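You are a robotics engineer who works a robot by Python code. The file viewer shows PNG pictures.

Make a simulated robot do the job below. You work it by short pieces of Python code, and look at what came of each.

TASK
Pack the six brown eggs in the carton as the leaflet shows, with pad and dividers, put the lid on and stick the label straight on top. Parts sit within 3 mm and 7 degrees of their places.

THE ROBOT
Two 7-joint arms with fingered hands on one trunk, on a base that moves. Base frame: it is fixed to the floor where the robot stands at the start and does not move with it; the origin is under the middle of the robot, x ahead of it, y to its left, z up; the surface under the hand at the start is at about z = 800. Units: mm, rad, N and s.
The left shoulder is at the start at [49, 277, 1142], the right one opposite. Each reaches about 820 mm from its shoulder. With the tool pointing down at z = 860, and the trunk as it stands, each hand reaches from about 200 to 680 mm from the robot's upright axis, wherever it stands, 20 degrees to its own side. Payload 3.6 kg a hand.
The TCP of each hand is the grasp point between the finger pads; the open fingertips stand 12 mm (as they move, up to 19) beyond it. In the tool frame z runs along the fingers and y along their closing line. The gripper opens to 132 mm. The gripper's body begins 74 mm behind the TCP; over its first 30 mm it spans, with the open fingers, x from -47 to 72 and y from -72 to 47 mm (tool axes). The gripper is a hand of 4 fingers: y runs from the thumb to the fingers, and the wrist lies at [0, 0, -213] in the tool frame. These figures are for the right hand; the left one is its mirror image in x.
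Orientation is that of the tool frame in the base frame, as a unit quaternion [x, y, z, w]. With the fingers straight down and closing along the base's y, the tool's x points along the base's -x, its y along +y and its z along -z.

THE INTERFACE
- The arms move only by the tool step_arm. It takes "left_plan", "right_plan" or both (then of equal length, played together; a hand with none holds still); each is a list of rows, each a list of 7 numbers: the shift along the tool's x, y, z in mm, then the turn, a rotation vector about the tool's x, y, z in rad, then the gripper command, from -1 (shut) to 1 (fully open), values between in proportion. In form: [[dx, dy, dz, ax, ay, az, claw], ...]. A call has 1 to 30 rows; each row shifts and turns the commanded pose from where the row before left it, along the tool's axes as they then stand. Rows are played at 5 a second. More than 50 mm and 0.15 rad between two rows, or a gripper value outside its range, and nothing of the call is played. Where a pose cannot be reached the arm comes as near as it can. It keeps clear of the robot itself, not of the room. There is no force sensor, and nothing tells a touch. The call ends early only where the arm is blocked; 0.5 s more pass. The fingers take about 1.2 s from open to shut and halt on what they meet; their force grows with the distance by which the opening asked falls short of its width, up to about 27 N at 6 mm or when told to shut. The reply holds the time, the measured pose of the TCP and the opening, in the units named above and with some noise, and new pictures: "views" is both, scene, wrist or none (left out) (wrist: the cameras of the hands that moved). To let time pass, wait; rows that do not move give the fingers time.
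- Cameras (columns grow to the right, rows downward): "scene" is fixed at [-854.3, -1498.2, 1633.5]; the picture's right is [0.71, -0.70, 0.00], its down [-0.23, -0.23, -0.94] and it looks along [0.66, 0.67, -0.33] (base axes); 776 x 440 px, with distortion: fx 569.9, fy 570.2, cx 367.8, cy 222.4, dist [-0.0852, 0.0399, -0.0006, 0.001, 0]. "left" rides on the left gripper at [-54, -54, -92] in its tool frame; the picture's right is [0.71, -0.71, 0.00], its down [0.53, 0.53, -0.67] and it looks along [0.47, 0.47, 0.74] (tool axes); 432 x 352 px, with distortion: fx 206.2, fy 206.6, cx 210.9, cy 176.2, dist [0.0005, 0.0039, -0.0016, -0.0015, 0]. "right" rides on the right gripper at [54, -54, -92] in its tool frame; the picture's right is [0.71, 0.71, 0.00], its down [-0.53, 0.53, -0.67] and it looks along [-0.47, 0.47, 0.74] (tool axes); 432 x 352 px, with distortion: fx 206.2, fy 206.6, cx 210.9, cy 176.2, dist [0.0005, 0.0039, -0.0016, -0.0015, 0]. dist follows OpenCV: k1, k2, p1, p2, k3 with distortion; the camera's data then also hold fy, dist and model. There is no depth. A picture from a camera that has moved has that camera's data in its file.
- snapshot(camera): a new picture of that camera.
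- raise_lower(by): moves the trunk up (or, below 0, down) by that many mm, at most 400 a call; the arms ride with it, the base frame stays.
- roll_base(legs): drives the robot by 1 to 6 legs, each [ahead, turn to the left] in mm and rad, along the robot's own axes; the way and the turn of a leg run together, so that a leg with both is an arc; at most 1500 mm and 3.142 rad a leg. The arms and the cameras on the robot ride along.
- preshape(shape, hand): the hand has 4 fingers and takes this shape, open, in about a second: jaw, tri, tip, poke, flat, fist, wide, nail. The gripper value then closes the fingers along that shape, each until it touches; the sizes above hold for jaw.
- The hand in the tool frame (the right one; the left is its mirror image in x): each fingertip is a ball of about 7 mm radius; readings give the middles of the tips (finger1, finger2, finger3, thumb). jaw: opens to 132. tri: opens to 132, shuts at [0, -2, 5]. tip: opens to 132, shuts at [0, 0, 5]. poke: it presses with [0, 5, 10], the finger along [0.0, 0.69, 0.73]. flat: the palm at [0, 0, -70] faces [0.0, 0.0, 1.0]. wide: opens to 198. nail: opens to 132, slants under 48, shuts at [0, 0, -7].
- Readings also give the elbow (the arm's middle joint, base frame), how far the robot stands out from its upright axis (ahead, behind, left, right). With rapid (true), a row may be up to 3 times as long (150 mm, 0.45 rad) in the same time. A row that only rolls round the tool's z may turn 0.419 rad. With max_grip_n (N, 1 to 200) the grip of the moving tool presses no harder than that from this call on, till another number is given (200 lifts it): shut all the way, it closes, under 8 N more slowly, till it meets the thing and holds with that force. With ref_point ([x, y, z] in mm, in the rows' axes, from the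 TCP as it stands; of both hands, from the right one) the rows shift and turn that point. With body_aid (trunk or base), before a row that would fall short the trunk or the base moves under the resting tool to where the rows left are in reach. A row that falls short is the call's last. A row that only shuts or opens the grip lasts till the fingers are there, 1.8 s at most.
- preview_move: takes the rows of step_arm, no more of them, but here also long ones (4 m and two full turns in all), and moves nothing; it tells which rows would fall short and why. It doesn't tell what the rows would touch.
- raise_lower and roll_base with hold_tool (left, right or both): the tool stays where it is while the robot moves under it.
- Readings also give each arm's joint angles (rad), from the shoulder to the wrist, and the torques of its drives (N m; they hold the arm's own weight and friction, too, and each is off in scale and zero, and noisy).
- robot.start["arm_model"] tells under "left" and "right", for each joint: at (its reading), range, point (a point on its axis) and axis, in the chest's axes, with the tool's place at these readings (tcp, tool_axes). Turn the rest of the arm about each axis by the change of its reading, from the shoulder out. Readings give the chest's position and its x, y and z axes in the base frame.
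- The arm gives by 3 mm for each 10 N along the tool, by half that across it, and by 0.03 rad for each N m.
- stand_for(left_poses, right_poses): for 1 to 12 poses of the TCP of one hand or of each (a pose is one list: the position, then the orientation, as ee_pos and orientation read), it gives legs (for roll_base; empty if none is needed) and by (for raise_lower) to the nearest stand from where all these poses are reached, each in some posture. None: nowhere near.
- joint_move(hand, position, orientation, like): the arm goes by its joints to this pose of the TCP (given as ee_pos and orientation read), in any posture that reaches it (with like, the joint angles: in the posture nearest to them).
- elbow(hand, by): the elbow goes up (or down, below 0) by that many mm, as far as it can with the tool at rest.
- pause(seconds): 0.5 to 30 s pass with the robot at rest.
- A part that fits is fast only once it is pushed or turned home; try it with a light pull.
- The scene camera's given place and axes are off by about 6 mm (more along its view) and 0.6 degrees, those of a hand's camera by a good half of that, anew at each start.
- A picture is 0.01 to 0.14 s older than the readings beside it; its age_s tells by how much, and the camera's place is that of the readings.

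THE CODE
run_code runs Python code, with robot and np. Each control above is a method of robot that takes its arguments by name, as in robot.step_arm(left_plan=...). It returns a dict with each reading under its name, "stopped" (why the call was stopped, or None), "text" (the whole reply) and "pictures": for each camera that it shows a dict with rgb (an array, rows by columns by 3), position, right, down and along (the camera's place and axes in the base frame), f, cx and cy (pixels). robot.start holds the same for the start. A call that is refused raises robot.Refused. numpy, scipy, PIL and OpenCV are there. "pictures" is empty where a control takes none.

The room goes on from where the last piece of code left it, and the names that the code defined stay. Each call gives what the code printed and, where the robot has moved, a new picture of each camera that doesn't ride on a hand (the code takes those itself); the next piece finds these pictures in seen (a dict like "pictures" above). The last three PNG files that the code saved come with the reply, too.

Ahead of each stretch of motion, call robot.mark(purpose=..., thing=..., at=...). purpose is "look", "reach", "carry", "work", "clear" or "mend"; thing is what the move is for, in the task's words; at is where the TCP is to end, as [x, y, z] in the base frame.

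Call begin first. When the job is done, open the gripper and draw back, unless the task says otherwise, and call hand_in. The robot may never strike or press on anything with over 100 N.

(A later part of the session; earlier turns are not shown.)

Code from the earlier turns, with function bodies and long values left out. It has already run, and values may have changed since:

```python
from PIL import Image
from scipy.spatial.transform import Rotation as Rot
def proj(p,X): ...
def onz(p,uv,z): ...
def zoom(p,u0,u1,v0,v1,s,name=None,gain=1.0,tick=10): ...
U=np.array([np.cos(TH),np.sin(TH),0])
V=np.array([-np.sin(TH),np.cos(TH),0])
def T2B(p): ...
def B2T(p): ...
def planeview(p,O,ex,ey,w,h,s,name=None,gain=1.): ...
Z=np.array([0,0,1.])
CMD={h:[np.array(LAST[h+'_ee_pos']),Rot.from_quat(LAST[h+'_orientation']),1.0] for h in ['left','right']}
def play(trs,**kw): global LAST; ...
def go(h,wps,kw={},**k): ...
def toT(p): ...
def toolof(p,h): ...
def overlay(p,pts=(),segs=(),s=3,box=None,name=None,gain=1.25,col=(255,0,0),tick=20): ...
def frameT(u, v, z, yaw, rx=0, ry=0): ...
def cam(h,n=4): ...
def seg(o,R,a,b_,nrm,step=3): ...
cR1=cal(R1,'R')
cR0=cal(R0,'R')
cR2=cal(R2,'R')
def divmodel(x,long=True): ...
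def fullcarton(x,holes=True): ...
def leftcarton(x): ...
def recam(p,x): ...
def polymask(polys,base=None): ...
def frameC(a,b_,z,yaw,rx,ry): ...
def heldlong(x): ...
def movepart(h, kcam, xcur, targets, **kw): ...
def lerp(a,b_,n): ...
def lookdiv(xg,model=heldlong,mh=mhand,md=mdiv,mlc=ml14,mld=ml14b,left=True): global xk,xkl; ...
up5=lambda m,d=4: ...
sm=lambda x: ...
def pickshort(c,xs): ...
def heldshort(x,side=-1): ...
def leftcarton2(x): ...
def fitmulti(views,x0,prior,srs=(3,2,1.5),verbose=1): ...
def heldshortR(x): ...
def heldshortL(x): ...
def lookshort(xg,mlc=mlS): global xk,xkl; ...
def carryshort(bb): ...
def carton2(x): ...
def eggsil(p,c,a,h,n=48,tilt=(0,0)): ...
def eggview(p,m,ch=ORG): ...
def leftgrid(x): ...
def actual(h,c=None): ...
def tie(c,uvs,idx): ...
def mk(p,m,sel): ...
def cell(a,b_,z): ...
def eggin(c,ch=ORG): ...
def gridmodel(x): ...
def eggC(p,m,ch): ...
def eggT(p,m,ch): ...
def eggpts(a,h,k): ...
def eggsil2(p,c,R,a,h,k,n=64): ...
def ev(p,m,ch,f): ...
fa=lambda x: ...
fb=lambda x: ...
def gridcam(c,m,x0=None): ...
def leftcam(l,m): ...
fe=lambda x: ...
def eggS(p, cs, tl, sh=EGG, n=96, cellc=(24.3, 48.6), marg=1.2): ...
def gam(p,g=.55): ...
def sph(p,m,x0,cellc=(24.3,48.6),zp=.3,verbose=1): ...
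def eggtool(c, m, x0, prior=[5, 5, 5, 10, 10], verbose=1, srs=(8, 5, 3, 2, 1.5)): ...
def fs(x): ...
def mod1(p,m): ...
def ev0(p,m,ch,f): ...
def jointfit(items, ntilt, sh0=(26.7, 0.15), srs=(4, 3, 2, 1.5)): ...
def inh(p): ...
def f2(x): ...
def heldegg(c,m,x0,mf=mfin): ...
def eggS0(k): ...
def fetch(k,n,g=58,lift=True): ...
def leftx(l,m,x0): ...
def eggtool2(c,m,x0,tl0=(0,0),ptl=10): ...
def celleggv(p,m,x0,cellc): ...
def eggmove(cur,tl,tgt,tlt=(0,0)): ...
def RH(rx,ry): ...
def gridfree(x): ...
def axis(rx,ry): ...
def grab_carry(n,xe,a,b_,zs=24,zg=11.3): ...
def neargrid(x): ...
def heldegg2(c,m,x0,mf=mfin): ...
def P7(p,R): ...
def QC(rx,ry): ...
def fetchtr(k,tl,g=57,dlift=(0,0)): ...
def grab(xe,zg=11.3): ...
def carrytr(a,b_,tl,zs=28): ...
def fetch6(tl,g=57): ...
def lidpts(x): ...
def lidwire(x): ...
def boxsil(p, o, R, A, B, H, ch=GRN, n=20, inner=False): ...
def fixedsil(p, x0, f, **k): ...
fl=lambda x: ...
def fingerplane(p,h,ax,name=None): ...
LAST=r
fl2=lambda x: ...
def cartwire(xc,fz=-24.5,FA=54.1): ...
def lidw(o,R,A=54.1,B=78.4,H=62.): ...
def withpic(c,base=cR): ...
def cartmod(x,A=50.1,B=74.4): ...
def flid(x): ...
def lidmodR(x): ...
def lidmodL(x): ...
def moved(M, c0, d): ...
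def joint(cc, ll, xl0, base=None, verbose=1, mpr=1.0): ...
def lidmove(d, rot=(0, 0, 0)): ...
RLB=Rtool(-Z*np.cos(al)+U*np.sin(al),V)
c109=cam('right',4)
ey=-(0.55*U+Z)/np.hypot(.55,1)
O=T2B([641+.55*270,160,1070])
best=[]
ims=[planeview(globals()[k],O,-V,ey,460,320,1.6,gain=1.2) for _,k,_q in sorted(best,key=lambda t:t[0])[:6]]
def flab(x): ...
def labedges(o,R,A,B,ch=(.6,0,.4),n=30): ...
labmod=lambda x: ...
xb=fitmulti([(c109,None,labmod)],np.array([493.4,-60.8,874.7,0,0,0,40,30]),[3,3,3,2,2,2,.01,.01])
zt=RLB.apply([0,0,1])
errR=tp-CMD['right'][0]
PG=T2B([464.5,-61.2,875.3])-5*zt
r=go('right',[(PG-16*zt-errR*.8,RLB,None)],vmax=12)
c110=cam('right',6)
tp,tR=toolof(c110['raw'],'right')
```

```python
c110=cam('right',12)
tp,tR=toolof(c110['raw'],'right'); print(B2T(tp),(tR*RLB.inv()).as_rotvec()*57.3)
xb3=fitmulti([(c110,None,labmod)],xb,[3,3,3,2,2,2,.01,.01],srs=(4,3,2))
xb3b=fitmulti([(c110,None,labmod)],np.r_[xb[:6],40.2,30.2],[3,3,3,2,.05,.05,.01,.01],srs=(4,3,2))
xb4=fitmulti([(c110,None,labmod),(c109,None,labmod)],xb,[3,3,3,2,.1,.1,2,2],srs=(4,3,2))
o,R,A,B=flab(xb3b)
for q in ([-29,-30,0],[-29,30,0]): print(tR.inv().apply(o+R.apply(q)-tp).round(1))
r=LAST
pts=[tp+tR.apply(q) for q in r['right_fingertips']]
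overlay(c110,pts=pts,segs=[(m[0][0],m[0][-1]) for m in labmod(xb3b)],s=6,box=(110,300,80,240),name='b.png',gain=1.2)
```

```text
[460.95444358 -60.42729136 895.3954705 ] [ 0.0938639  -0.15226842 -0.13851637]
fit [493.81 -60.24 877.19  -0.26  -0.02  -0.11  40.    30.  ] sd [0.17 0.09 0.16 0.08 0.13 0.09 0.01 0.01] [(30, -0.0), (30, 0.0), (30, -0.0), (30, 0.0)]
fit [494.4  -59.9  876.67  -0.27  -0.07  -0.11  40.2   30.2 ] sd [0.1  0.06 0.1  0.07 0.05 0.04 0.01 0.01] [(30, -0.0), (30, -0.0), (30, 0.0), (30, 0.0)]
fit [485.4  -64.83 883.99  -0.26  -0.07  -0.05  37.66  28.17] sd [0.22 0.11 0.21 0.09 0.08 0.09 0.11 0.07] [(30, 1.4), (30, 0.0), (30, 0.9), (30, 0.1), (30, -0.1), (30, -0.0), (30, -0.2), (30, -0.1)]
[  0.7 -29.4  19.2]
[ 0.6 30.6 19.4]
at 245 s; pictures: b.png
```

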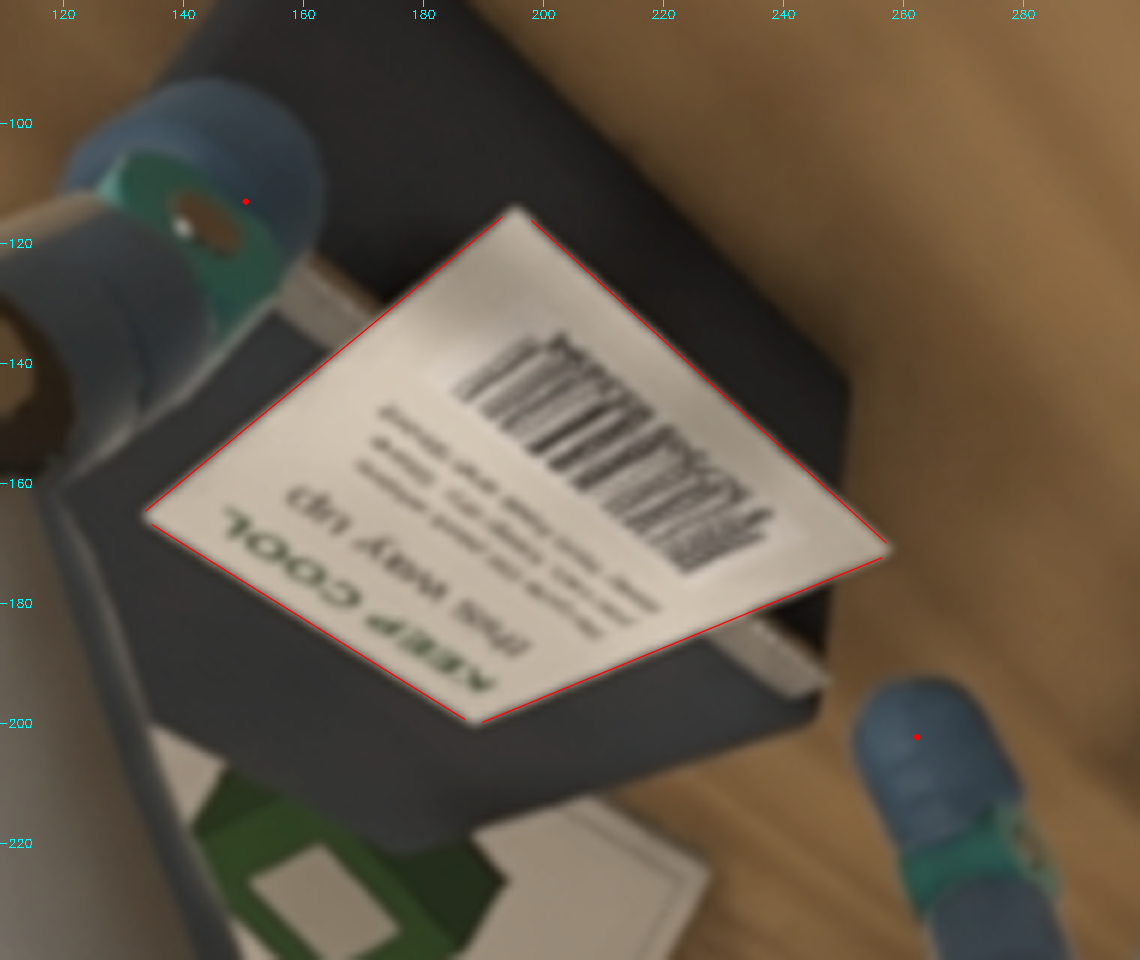

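```python
vs=[cR0,cR1,cR2,c109,c110]
V_=[(p,None,(lambda x,i=i,p=p:moved(labmod(x[:8]),p['position'],x[8+6*i:14+6*i]))) for i,p in enumerate(vs)]
x0=np.r_[493.8,-60.5,875.5,-.27,0,0,40,30,np.zeros(30)]
x0[8+24:8+27]=T2B([.4,-.2,1.])-T2B([0,0,0])
xm=fitmulti(V_,x0,np.r_[5,5,5,2,.1,.1,3,3,np.tile([1,1,1,.2,.2,.2],5)],srs=(5,3,2))
ims=[overlay(p,segs=[(m[0][0],m[0][-1]) for m in V_[i][2](xm)],s=5,box=tuple(int(t) for t in (proj(p,T2B([493,-61,875]))[0][0]-50,proj(p,T2B([493,-61,875]))[0][0]+50,proj(p,T2B([493,-61,875]))[0][1]-50,proj(p,T2B([493,-61,875]))[0][1]+50))) for i,p in enumerate(vs[:3])]
Image.fromarray(np.hstack(ims)).save('a.png')
```

```text
fit [492.63 -60.31 875.06  -0.29  -0.05  -0.08  40.18  30.26  -0.42   0.36  -0.45   0.02  -0.04  -0.04  -1.57  -0.37   0.96  -0.01  -0.1    0.03   0.32   0.05  -0.7    0.03
   0.15   0.16   0.18  -0.5    0.01  -0.15  -0.12  -0.06   1.77   0.18   1.16  -0.08  -0.14  -0.03] sd [0.63 0.55 0.83 0.1  0.08 0.08 0.14 0.11 0.78 0.77 0.74 0.14 0.14 0.13 0.63 0.72 0.75 0.15 0.13 0.12 0.75 0.83 0.72 0.13 0.15 0.13 0.53 0.57 0.63 0.13 0.12 0.12 0.52
 0.54 0.64 0.11 0.11 0.11] [(30, 0.6), (30, 0.0), (30, -0.0), (30, -0.0), (17, -0.1), (14, -0.1), (6, -0.4), (30, -0.0), (8, 0.1), (30, 0.0), (16, -0.0), (30, -0.0), (30, -0.0), (30, -0.0), (30, 0.0), (30, 0.0), (30, -0.0), (30, -0.0), (30, 0.0), (30, 0.0)]
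at 245 s; pictures: a.png
```

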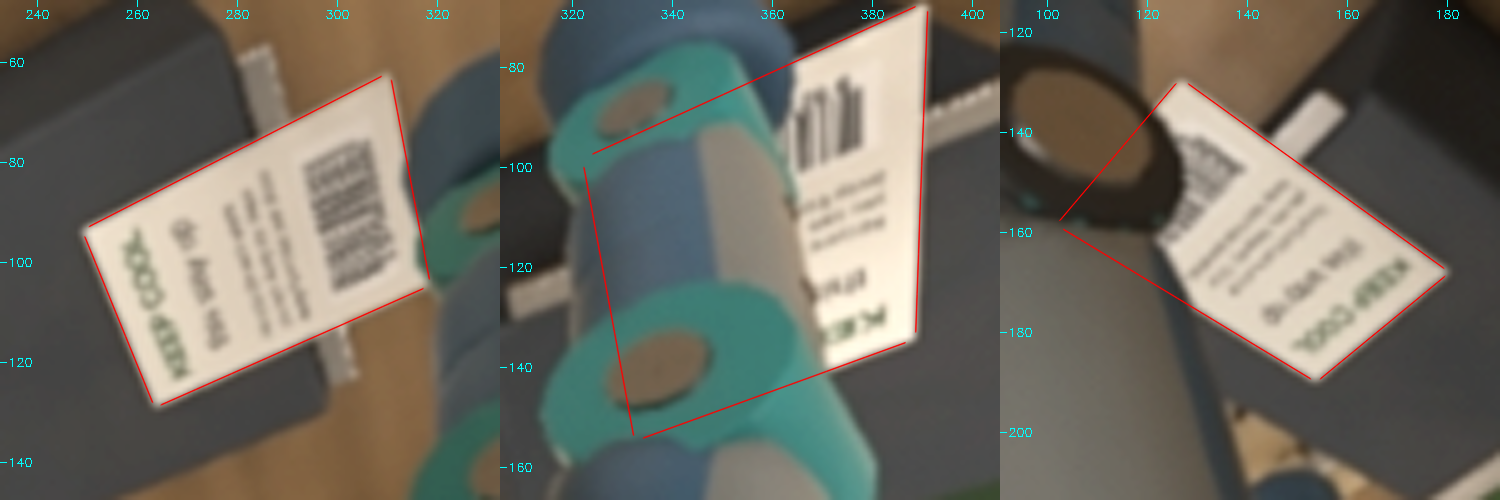

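```python
pg=CMD['right'][0]+RLB.apply([0.65,0.8,14.3])
r=go('right',[(pg,RLB,None)],n=4)
print(r['right_fingertips'])
c111=cam('right',6)
def labintool(c,x0,mask=None,pr=(3,3,3,2,.3,.3,.01,.01),srs=(4,3,2),verbose=1):
    x=fitmulti([(c,mask,labmod)],np.r_[x0[:6],40.18,30.22],pr,srs=srs,verbose=verbose)
    tp,tR=toolof(c['raw'],'right'); o,R,A,B=flab(x)
    print('tcp',B2T(tp).round(1),[tR.inv().apply(o+R.apply(q)-tp).round(1) for q in ([-29,-30,0],[-29,30,0])])
    return x
xb5=labintool(c111,np.r_[493.5,-60.3,875.8,-.27,0,0])
tp,tR=toolof(c111['raw'],'right')
overlay(c111,pts=[tp+tR.apply(q) for q in r['right_fingertips']],segs=[(m[0][0],m[0][-1]) for m in labmod(xb5)],s=6,box=(110,300,80,240),name='b.png',gain=1.2)
```

```text
right t 245.7 T [464.4 -58.9 880. ] err [-0.9  0.4 -1.7] rot [ 0.2  0.  -0.1] gap 83.9 q [0.499, 1.681, -1.182, 2.337, 0.841, -0.846, -0.433] elbow [ 250. -235. 1259.]
[[96.6, 0.0, -9.3], [0.0, 47.6, 5.2], [-95.1, 0.2, -8.1], [0.2, -48.9, 4.7]]
fit [492.17 -58.41 875.07  -0.23  -0.23  -0.17  40.18  30.22] sd [0.16 0.08 0.13 0.08 0.11 0.08 0.01 0.01] [(30, -0.0), (30, -0.0), (30, -0.0), (30, 0.0)]
tcp [461.7 -58.  880.4] [array([  0. , -30.2,   5.4]), array([-0. , 29.8,  5.7])]
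at 246 s; pictures: scene, b.png
```

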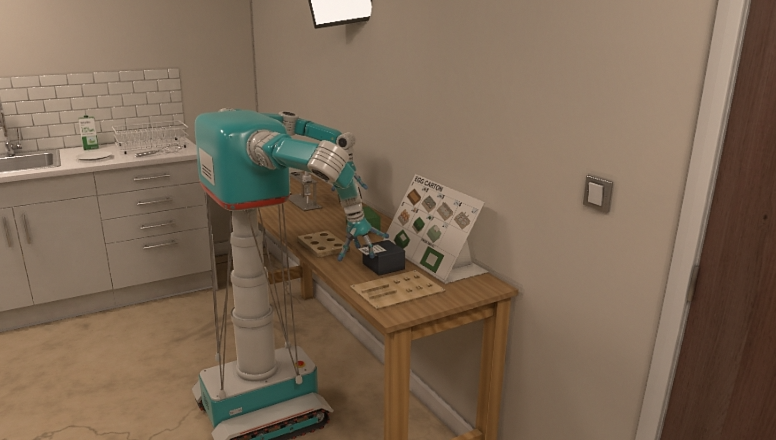

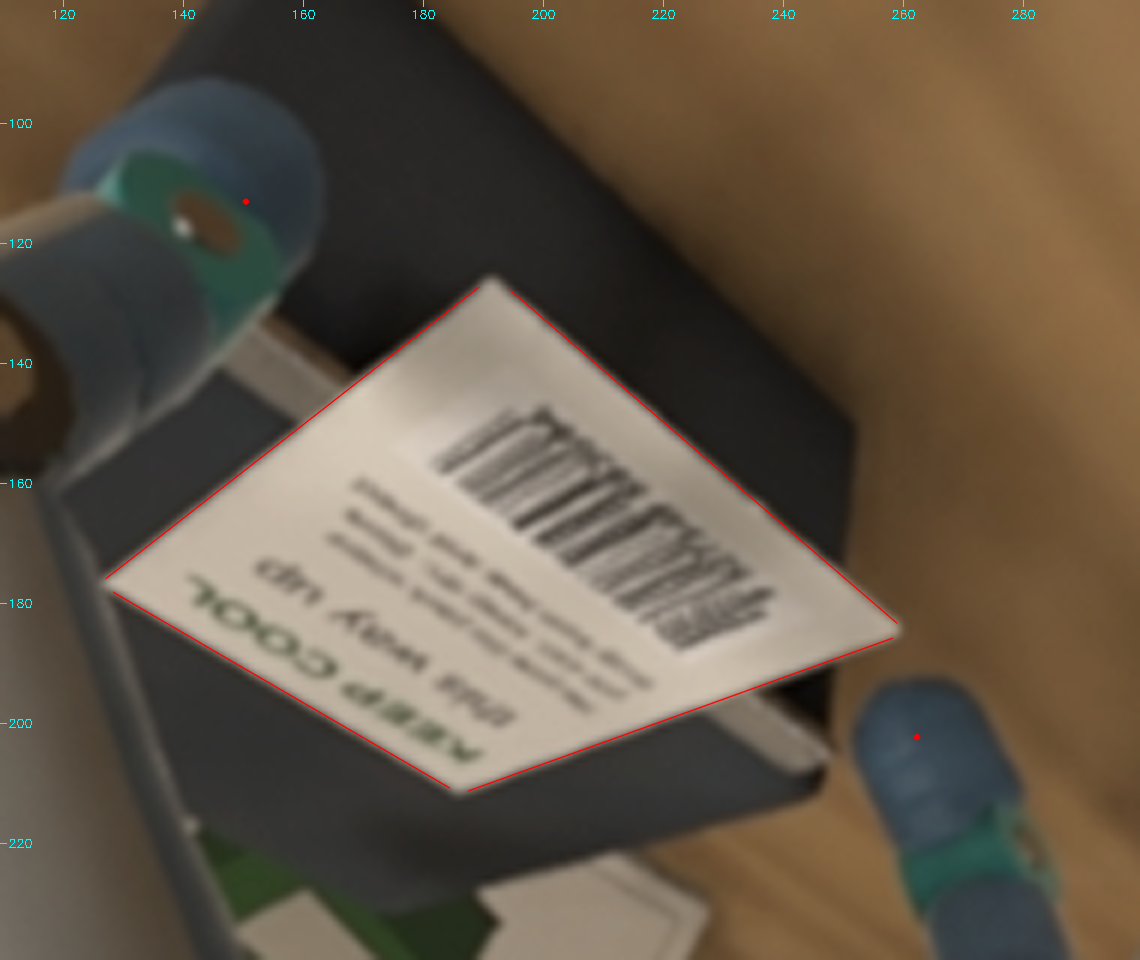

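```python
p_,R_=CMD['right'][:2]
r=play({'right':[(p_,R_,-1.)]},max_grip_n=3)
print(r['right_fingertips'])
c112=cam('right',6)
xb6=labintool(c112,xb5,pr=(3,3,3,2,2,2,.01,.01))
tp,tR=toolof(c112['raw'],'right')
overlay(c112,pts=[tp+tR.apply(q) for q in r['right_fingertips']],segs=[(m[0][0],m[0][-1]) for m in labmod(xb6)],s=6,box=(110,300,80,240),name='b.png',gain=1.2)
```

```text
right t 247.6 T [464.5 -59.  880.3] err [-0.8  0.3 -1.4] rot [ 0.2 -0.1 -0. ] gap 56.1 q [0.499, 1.681, -1.182, 2.339, 0.841, -0.846, -0.433] elbow [ 250. -235. 1259.]
[[91.4, 0.1, -5.7], [-0.8, 35.8, 4.2], [-90.7, 0.3, -4.9], [1.0, -34.8, 5.3]]
fit [492.56 -58.19 874.7   -0.27  -0.13  -0.28  40.18  30.22] sd [0.21 0.13 0.18 0.1  0.15 0.1  0.01 0.01] [(30, -0.0), (25, -0.0), (13, 0.1), (30, 0.0)]
tcp [461.8 -58.2 880.6] [array([ -0.1, -29.9,   6.2]), array([-0.2, 30.1,  6.4])]
at 248 s; pictures: scene, b.png
```

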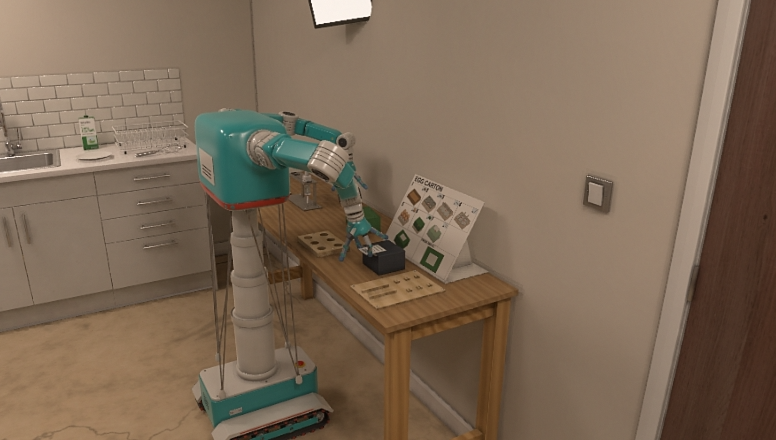

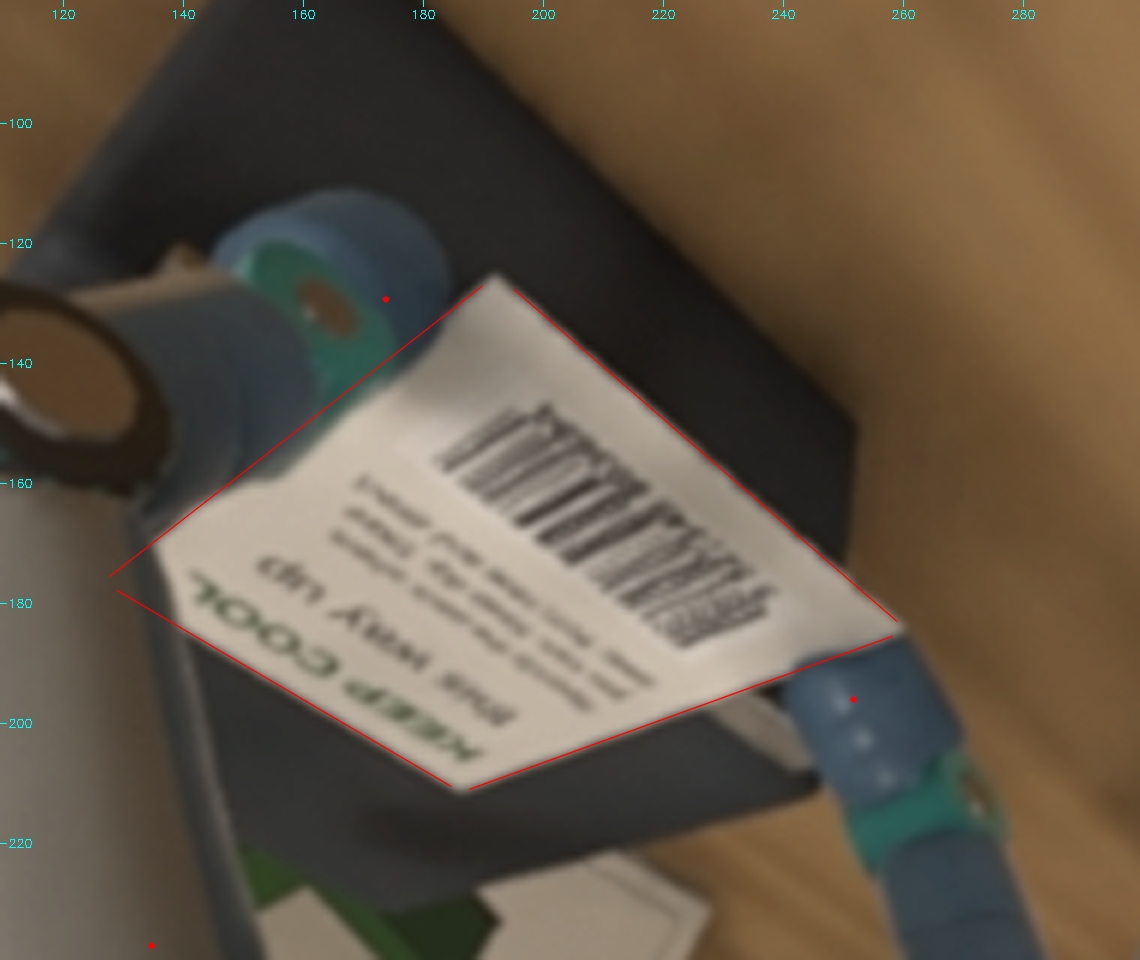

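```python
robot.mark(purpose='carry',thing='label',at=[float(v) for v in cell(0,-29,48)])
p_,R_=CMD['right'][:2]
r=go('right',[(p_-6.5*U+1.2*Z,R_,None)],n=3)
print(r['right_fingertips'])
c113=cam('right',6)
def labshift(x,c_old,c_new):
    t0,R0=toolof(c_old['raw'],'right'); t1,R1=toolof(c_new['raw'],'right'); o,R,A,B=flab(x)
    Q=R1*R0.inv(); o=t1+Q.apply(o-t0); Rn=Q*R
    ax=Rn.apply([1,0,0]); yaw=np.degrees(np.arctan2(ax@V,ax@U)); e=(frameT(0,0,0,yaw)[1].inv()*Rn).as_rotvec()*57.2958
    return np.r_[B2T(o),yaw,e[0],e[1]]
mT=polymask([[(100,100),(150,105),(186,110),(188,140),(160,163),(140,172),(145,190),(165,250),(100,250)],[(237,188),(262,183),(300,240),(245,240)]])
xb7=labintool(c113,labshift(xb6,c112,c113),mT,pr=(3,3,3,2,2,2,.01,.01),srs=(6,4,3,2))
tp,tR=toolof(c113['raw'],'right')
overlay(c113,pts=[tp+tR.apply(q) for q in r['right_fingertips']],segs=[(m[0][0],m[0][-1]) for m in labmod(xb7)],s=6,box=(110,300,80,240),name='b.png',gain=1.2)
```

```text
right t 248.7 T [456.6 -59.  881.4] err [-2.2  0.3 -1.5] rot [ 0.2 -0.1 -0. ] gap 56.0 q [0.485, 1.695, -1.183, 2.356, 0.822, -0.841, -0.417] elbow [ 249. -230. 1262.]
[[87.5, 1.0, -1.3], [-0.2, 34.8, 6.2], [-90.7, 0.3, -4.9], [1.0, -34.8, 5.3]]
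fit [492.94 -60.38 875.87   0.     0.19   0.39  40.18  30.22] sd [1.04 1.16 0.86 0.48 0.5  0.46 0.01 0.01] [(28, -0.0), (20, 0.0), 0, (25, -0.0)]
tcp [457.9 -58.8 881.4] [array([ -4.5, -31.5,   6.8]), array([-4.4, 28.5,  6.6])]
at 249 s; pictures: scene, b.png
```

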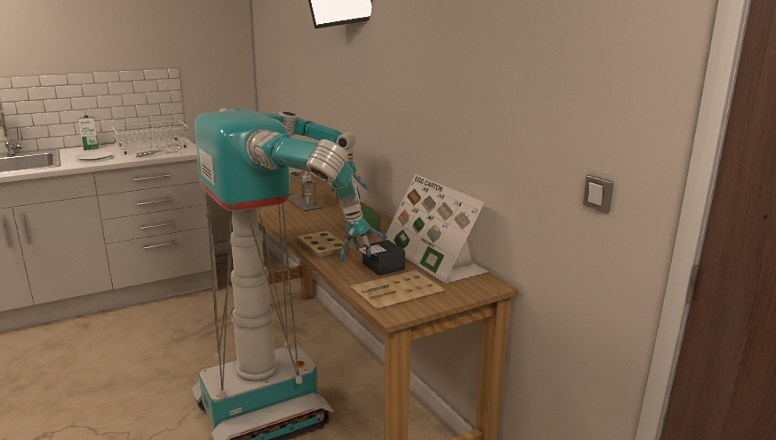

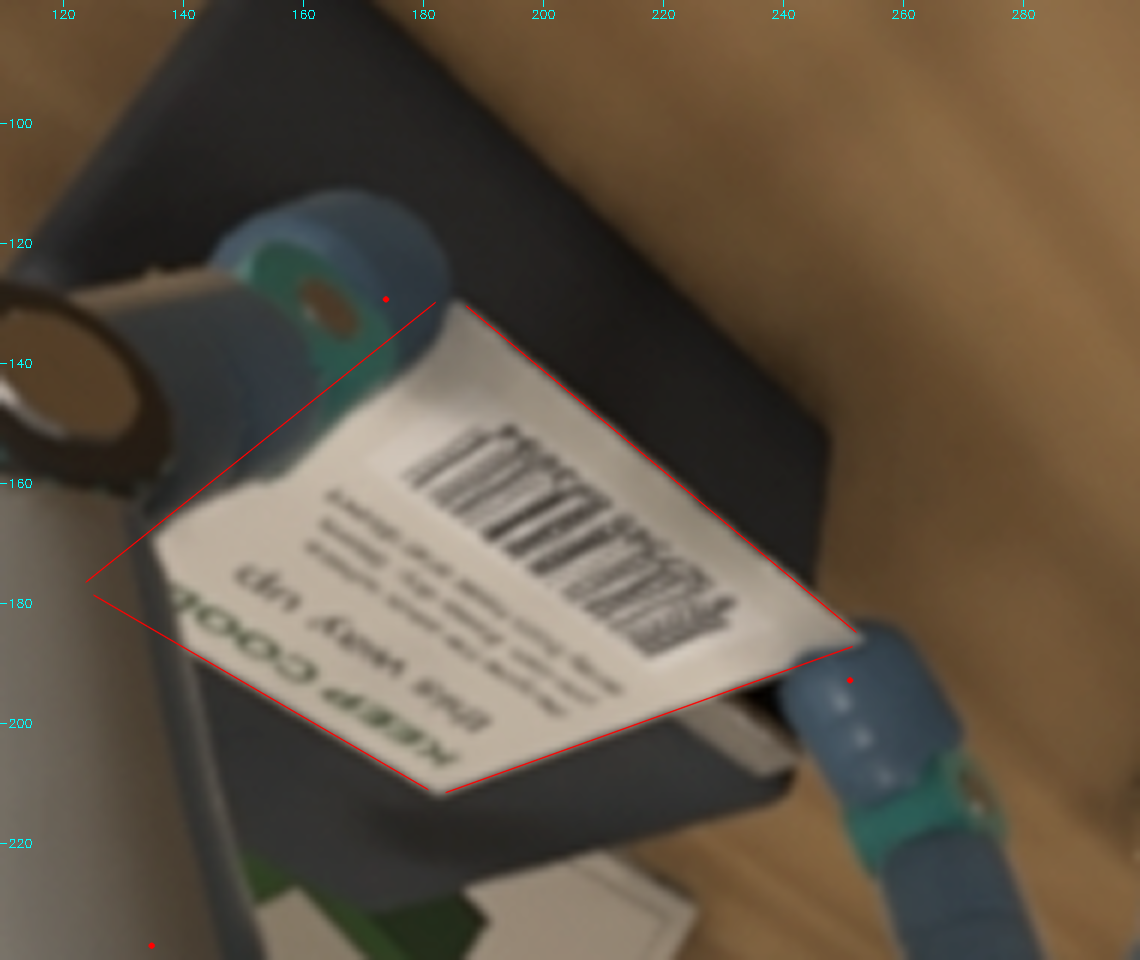

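```python
robot.mark(purpose='mend',thing='label',at=[float(v) for v in pg])
p_,R_=CMD['right'][:2]
r=go('right',[(p_+6.5*U-2.2*Z,R_,None)],n=3)
c114=cam('right',6)
xb8=labintool(c114,np.r_[492.5,-59,875.2,-.27,0,0],mT,pr=(3,3,3,.3,.2,.2,.01,.01),srs=(6,4,3,2))
tp,tR=toolof(c114['raw'],'right')
print(r['right_fingertips'],r['right_joint torques'])
overlay(c114,pts=[tp+tR.apply(q) for q in r['right_fingertips']],segs=[(m[0][0],m[0][-1]) for m in labmod(xb8)],s=6,box=(110,300,80,240),name='b.png',gain=1.2)
```

```text
right t 249.8 T [463.9 -57.5 880.1] err [-1.4  1.8 -0.6] rot [ 0.2 -0.1 -0.1] gap 50.2 q [0.494, 1.677, -1.182, 2.337, 0.836, -0.845, -0.431] elbow [ 251. -232. 1256.]
fit [491.18 -61.91 881.    -0.64   0.08   0.03  40.18  30.22] sd [0.62 0.54 0.45 0.29 0.2  0.19 0.01 0.01] [(3, -0.9), (15, -0.1), 0, (18, 0.1)]
tcp [462.  -58.7 879.2] [array([ -0.4, -32.9,  -1.8]), array([-1. , 27.1, -1.6])]
[[86.5, 0.6, -1.6], [0.0, 28.8, 5.3], [-90.7, 0.3, -4.9], [0.4, -31.4, 3.9]] [4.24, 9.53, 3.61, 1.55, -0.23, -0.07, 0.09]
at 250 s; pictures: scene, b.png
```

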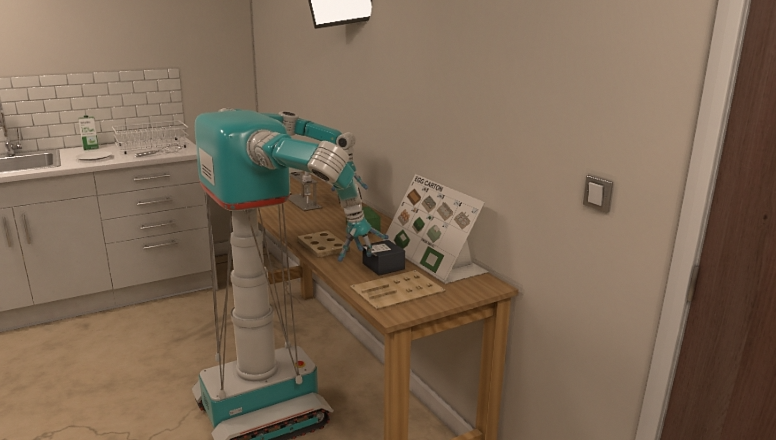

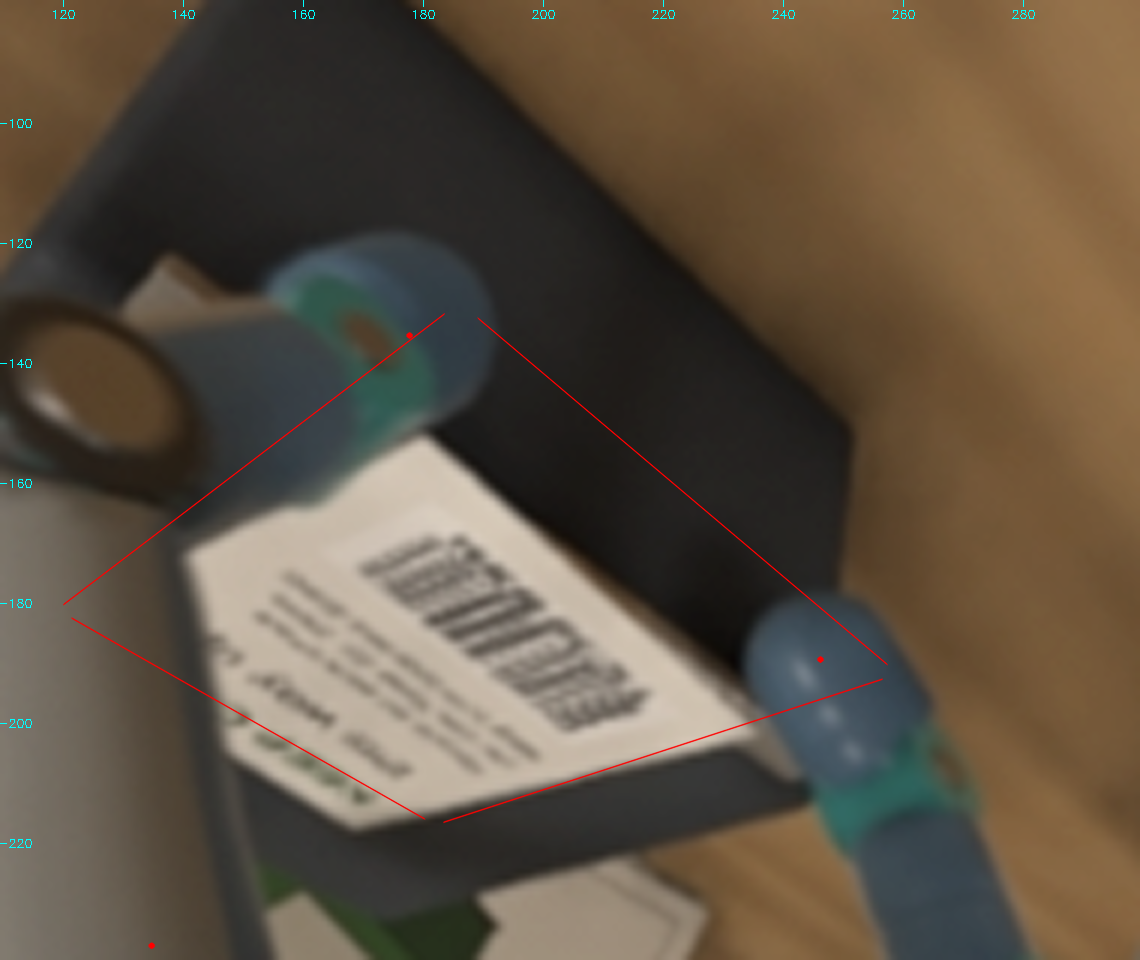

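```python
c115=cam('right',6)
zoom(c115,110,300,80,240,6,'b.png',1.3,10)
for q in [(168.5,217.5),(236,202),(181,152),(147,204)]: print(q,B2T(onz(c115,q,875.)).round(1))
tp,tR=toolof(c115['raw'],'right'); print(B2T(tp))
planeview(c115,T2B([600,10,875.]),-V,-U,140,160,6,'a.png',1.4);
```

```text
(168.5, 217.5) [[558.3 -31.3 875. ]]
(236, 202) [[479.4 -21.9 875. ]]
(181, 152) [[471.7 -81.1 875. ]]
(147, 204) [[554.7 -58.  875. ]]
[461.85340437 -58.95311775 879.19194856]
at 251 s; pictures: b.png, a.png
```

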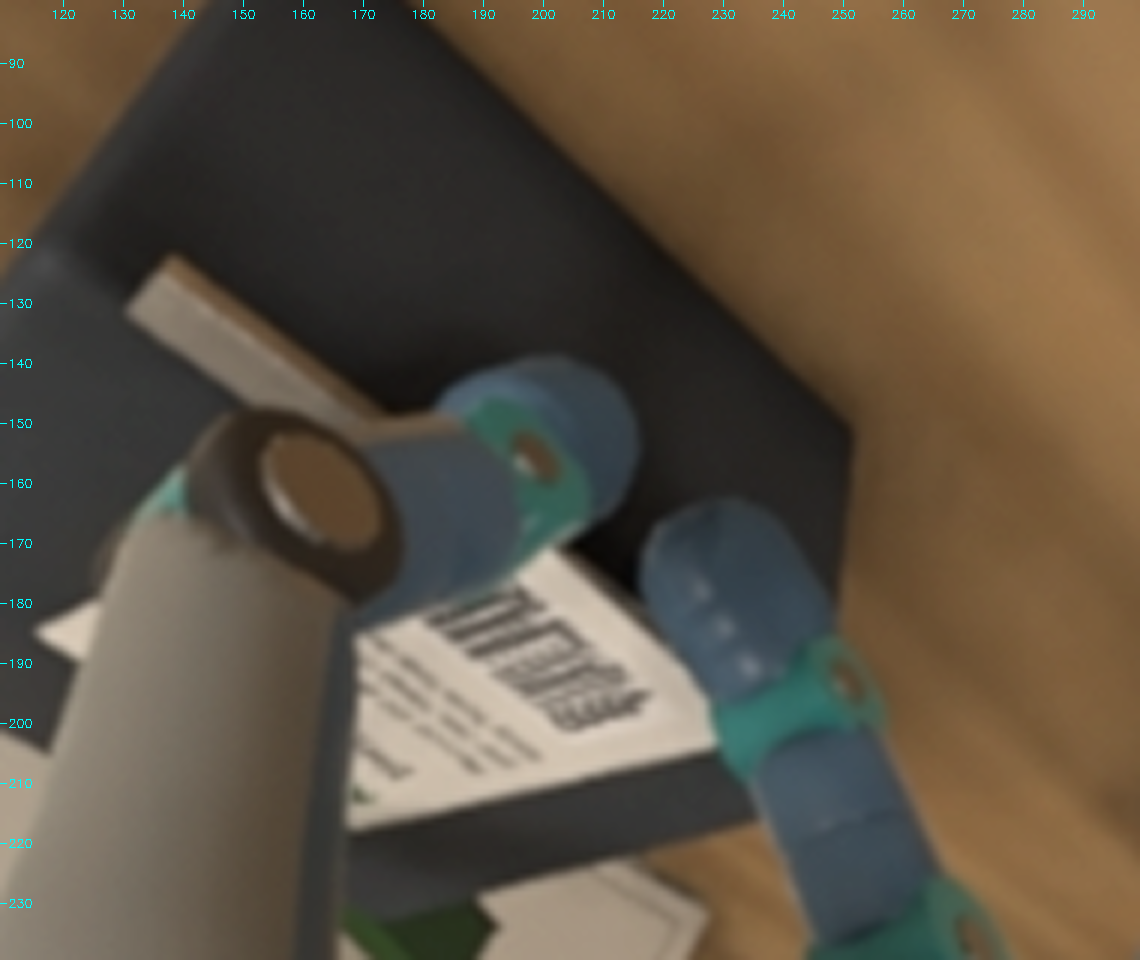

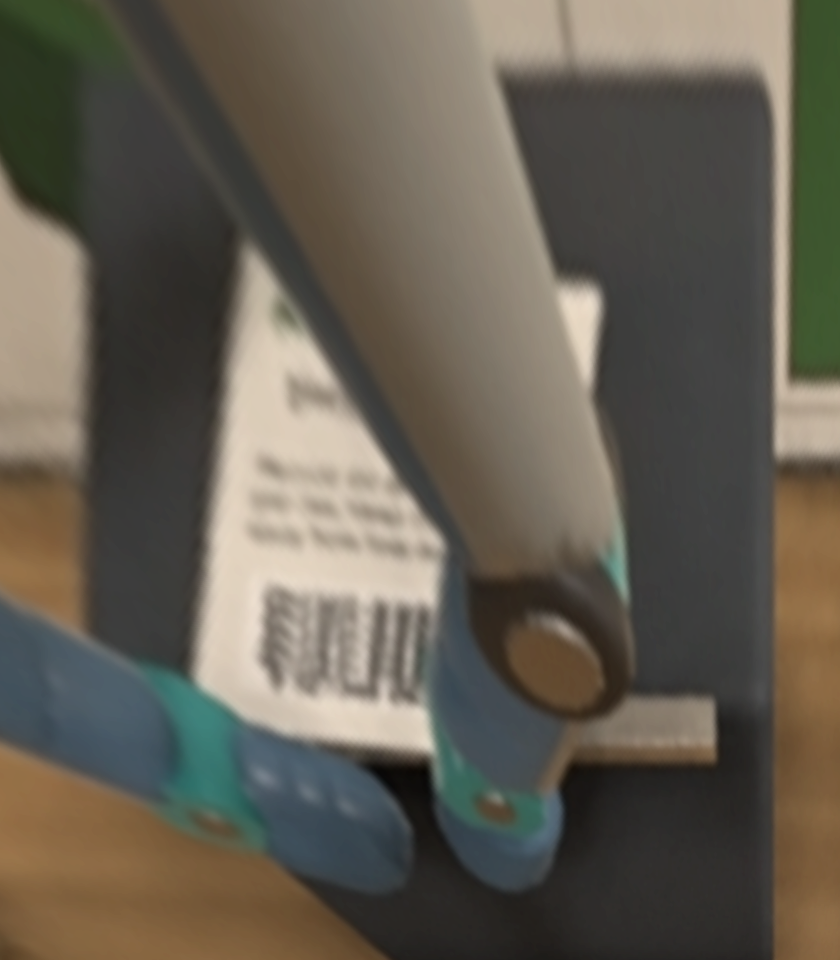

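```python
xb9=fitmulti([(c114,polymask([[(100,100),(195,110),(195,140),(180,150),(163,166),(143,174),(150,210),(165,250),(100,250)],[(232,180),(262,175),(300,240),(240,240)]]),labmod),(c115,polymask([[(120,160),(220,130),(215,165),(195,180),(172,190),(170,250),(110,250),(127,185)],[(214,160),(260,160),(300,240),(232,240)]]),labmod)],np.r_[515.5,-56.5,875,-6.8,0,0,40.18,30.22],[3,3,3,2,.5,.5,.01,.01],srs=(4,3,2))
o,R,A,B=flab(xb9)
RLB2=Rot.from_euler('z',np.radians(xb9[3]))*RLB; zt2=RLB2.apply([0,0,1])
p_,R_=CMD['right'][:2]
errR=toolof(c115['raw'],'right')[0]-p_
PD=o+R.apply([1.5,0,0])+7.3*Z-5*zt2-errR
robot.mark(purpose='mend',thing='label',at=[float(v) for v in PD])
r=go('right',[(p_+[0,0,16],None,None,8),(PD+[0,0,9],RLB2,None,16),(PD+[0,0,4.5],RLB2,None,6)])
print(r['right_fingertips'],r['right_joint torques'])
c116=cam('right',6)
tp,tR=toolof(c116['raw'],'right')
overlay(c116,pts=[tp+tR.apply(q) for q in r['right_fingertips']],segs=[(m[0][0],m[0][-1]) for m in labmod(xb9)],s=6,box=(110,310,70,240),name='b.png',gain=1.2,tick=10)
```

```text
fit [515.79 -55.73 874.85  -6.93   0.01  -0.13  40.18  30.22] sd [0.29 0.17 0.2  0.13 0.14 0.09 0.01 0.01] [(28, -0.0), (12, 0.0), (1, 0.1), (30, -0.0), (8, 0.1), (4, -0.0), (6, -0.0), (24, 0.0)]
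right t 253.3 T [517.3 -55.9 891. ] err [-2.1  0.2 -2. ] rot [ 0.3  0.1 -0.1] gap 0.0 q [0.675, 1.585, -1.196, 2.222, 0.998, -0.962, -0.412] elbow [ 286. -226. 1241.]
[[86.5, 0.6, -1.6], [-0.8, 4.1, 4.6], [-87.1, 0.5, -1.6], [0.2, -6.4, 5.1]] [5.04, 8.59, 4.09, 0.83, -0.3, 0.03, 0.08]
at 253 s; pictures: scene, b.png
```

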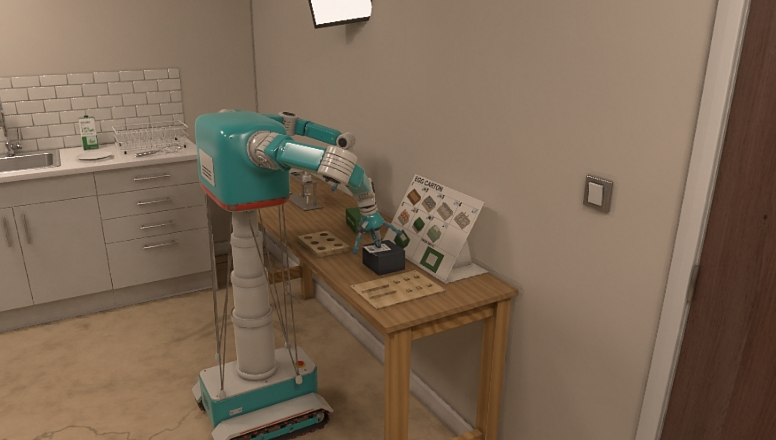

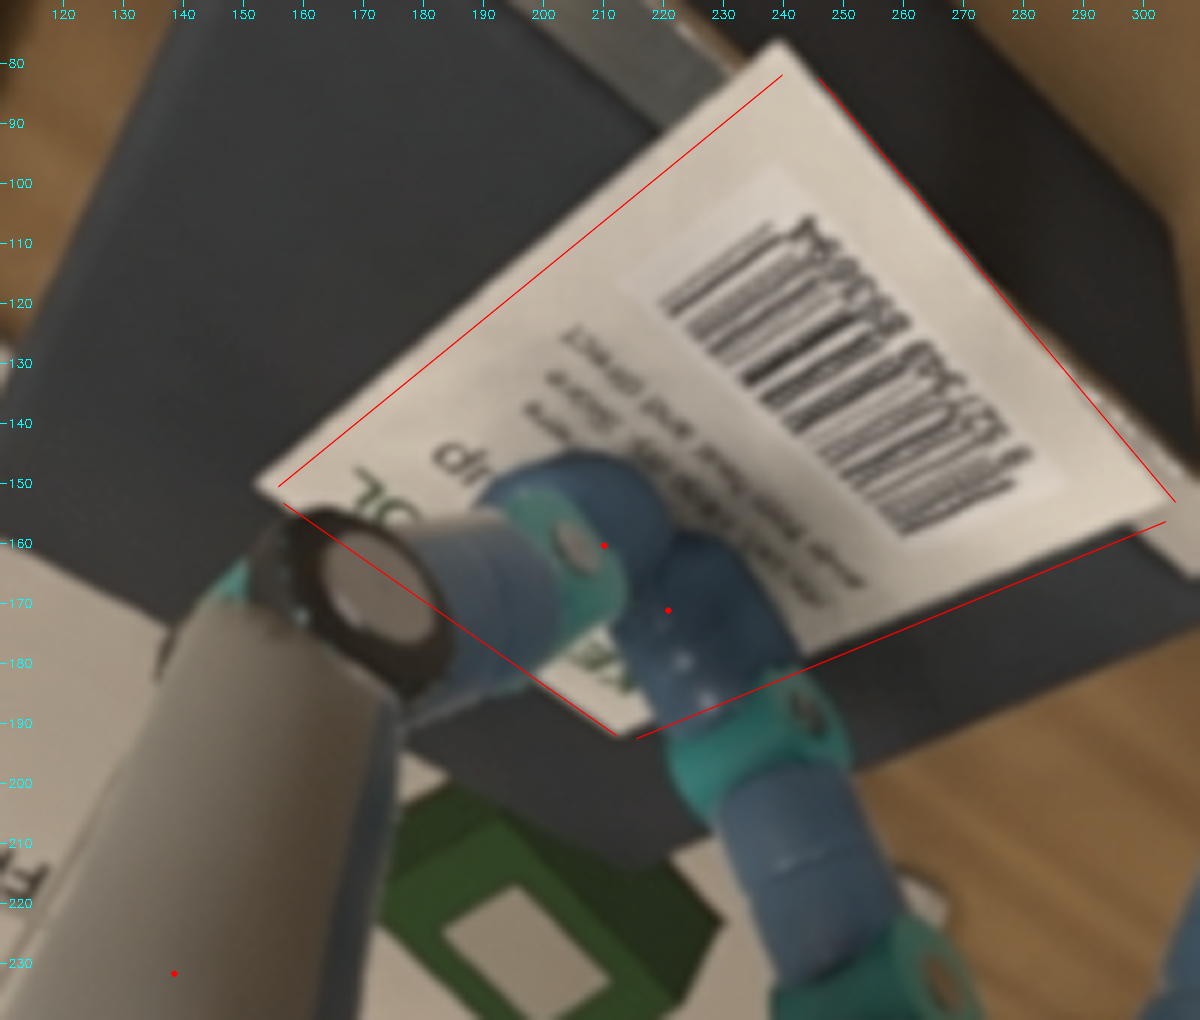

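```python
mS=polymask([[(146,163),(160,151),(186,152),(195,143),(212,141),(225,155),(236,160),(248,180),(256,200),(275,240),(100,240)]])
mS[180:196,200:219]=0
xb10=labintool(c116,xb9,mS,pr=(3,3,3,2,.2,.2,.01,.01),srs=(6,4,3,2))
o,R,A,B=flab(xb10)
for q in ([0,-5.2,5],[0,5.2,5],[-87,0,-1.6]): print(R.inv().apply(tp+tR.apply(q)-o).round(1))
overlay(c116,segs=[(m[0][0],m[0][-1]) for m in labmod(xb10)],s=6,box=(110,310,70,240),name='b.png',gain=1.2,tick=10)
```

```text
fit [515.68 -57.97 874.89  -6.84   0.02  -0.07  40.18  30.22] sd [0.1  0.07 0.15 0.07 0.14 0.1  0.01 0.01] [(29, -0.0), (9, 0.0), (30, -0.0), (19, 0.0)]
tcp [515.6 -58.  892.1] [array([ 32.3, -30.1,   9.3]), array([32.5, 29.9,  9.3])]
[ 1.2 -5.2 12.3]
[ 1.2  5.2 12.4]
[83.7 -0.3 40.8]
at 253 s; pictures: b.png
```

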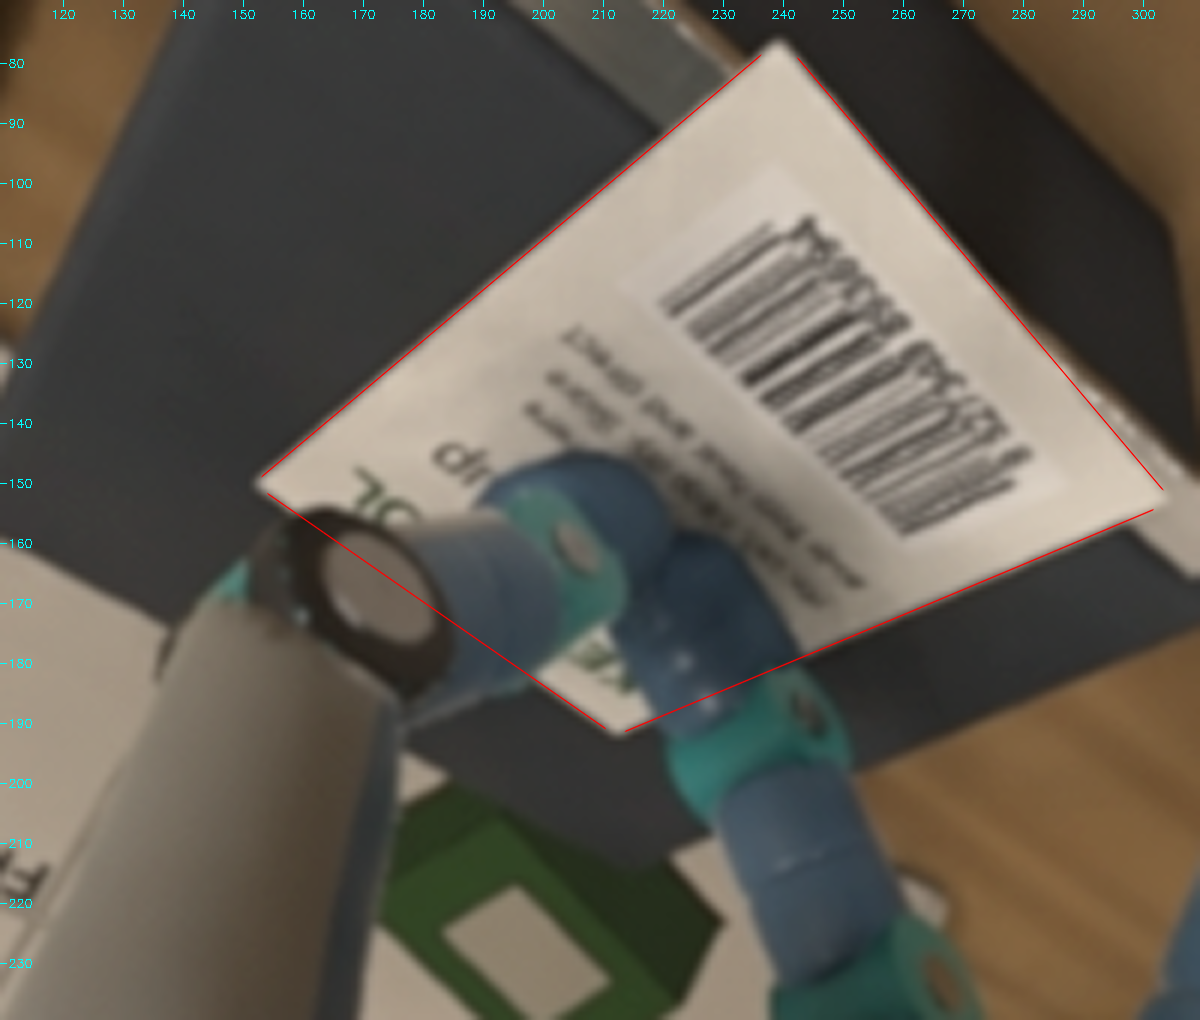

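```python
p_,R_=CMD['right'][:2]
pA=p_+[0,0,-6.3]
r=play({'right':[(p_+[0,0,-3],R_,-1.),(p_+[0,0,-5.3],R_,-1.),(pA,R_,-1.),(pA-1.5*U,R_,-1.),(pA-5*U,R_,-1.),(pA-9*U,R_,-1.),(pA-12*U,R_,-1.)]})
print(r['right_fingertips'],r['right_joint torques'])
c117=cam('right',6)
tp,tR=toolof(c117['raw'],'right')
x0=xb10.copy(); x0[0]-=10
overlay(c117,segs=[(m[0][0],m[0][-1]) for m in labmod(x0)],s=6,box=(110,320,70,240),name='b.png',gain=1.2,tick=10)
```

```text
right t 255.0 T [507.8 -55.5 887.7] err [0.4 0.5 1. ] rot [ 0.2 -0.5 -0.1] gap 0.0 q [0.648, 1.6, -1.199, 2.251, 0.953, -0.948, -0.379] elbow [ 277. -226. 1241.]
[[86.5, 0.6, -1.6], [-0.8, 4.1, 4.6], [-87.1, 0.5, -1.6], [0.2, -6.4, 5.1]] [1.47, 8.37, 0.92, 1.44, 0.81, -0.63, 0.03]
at 255 s; pictures: scene, b.png
```

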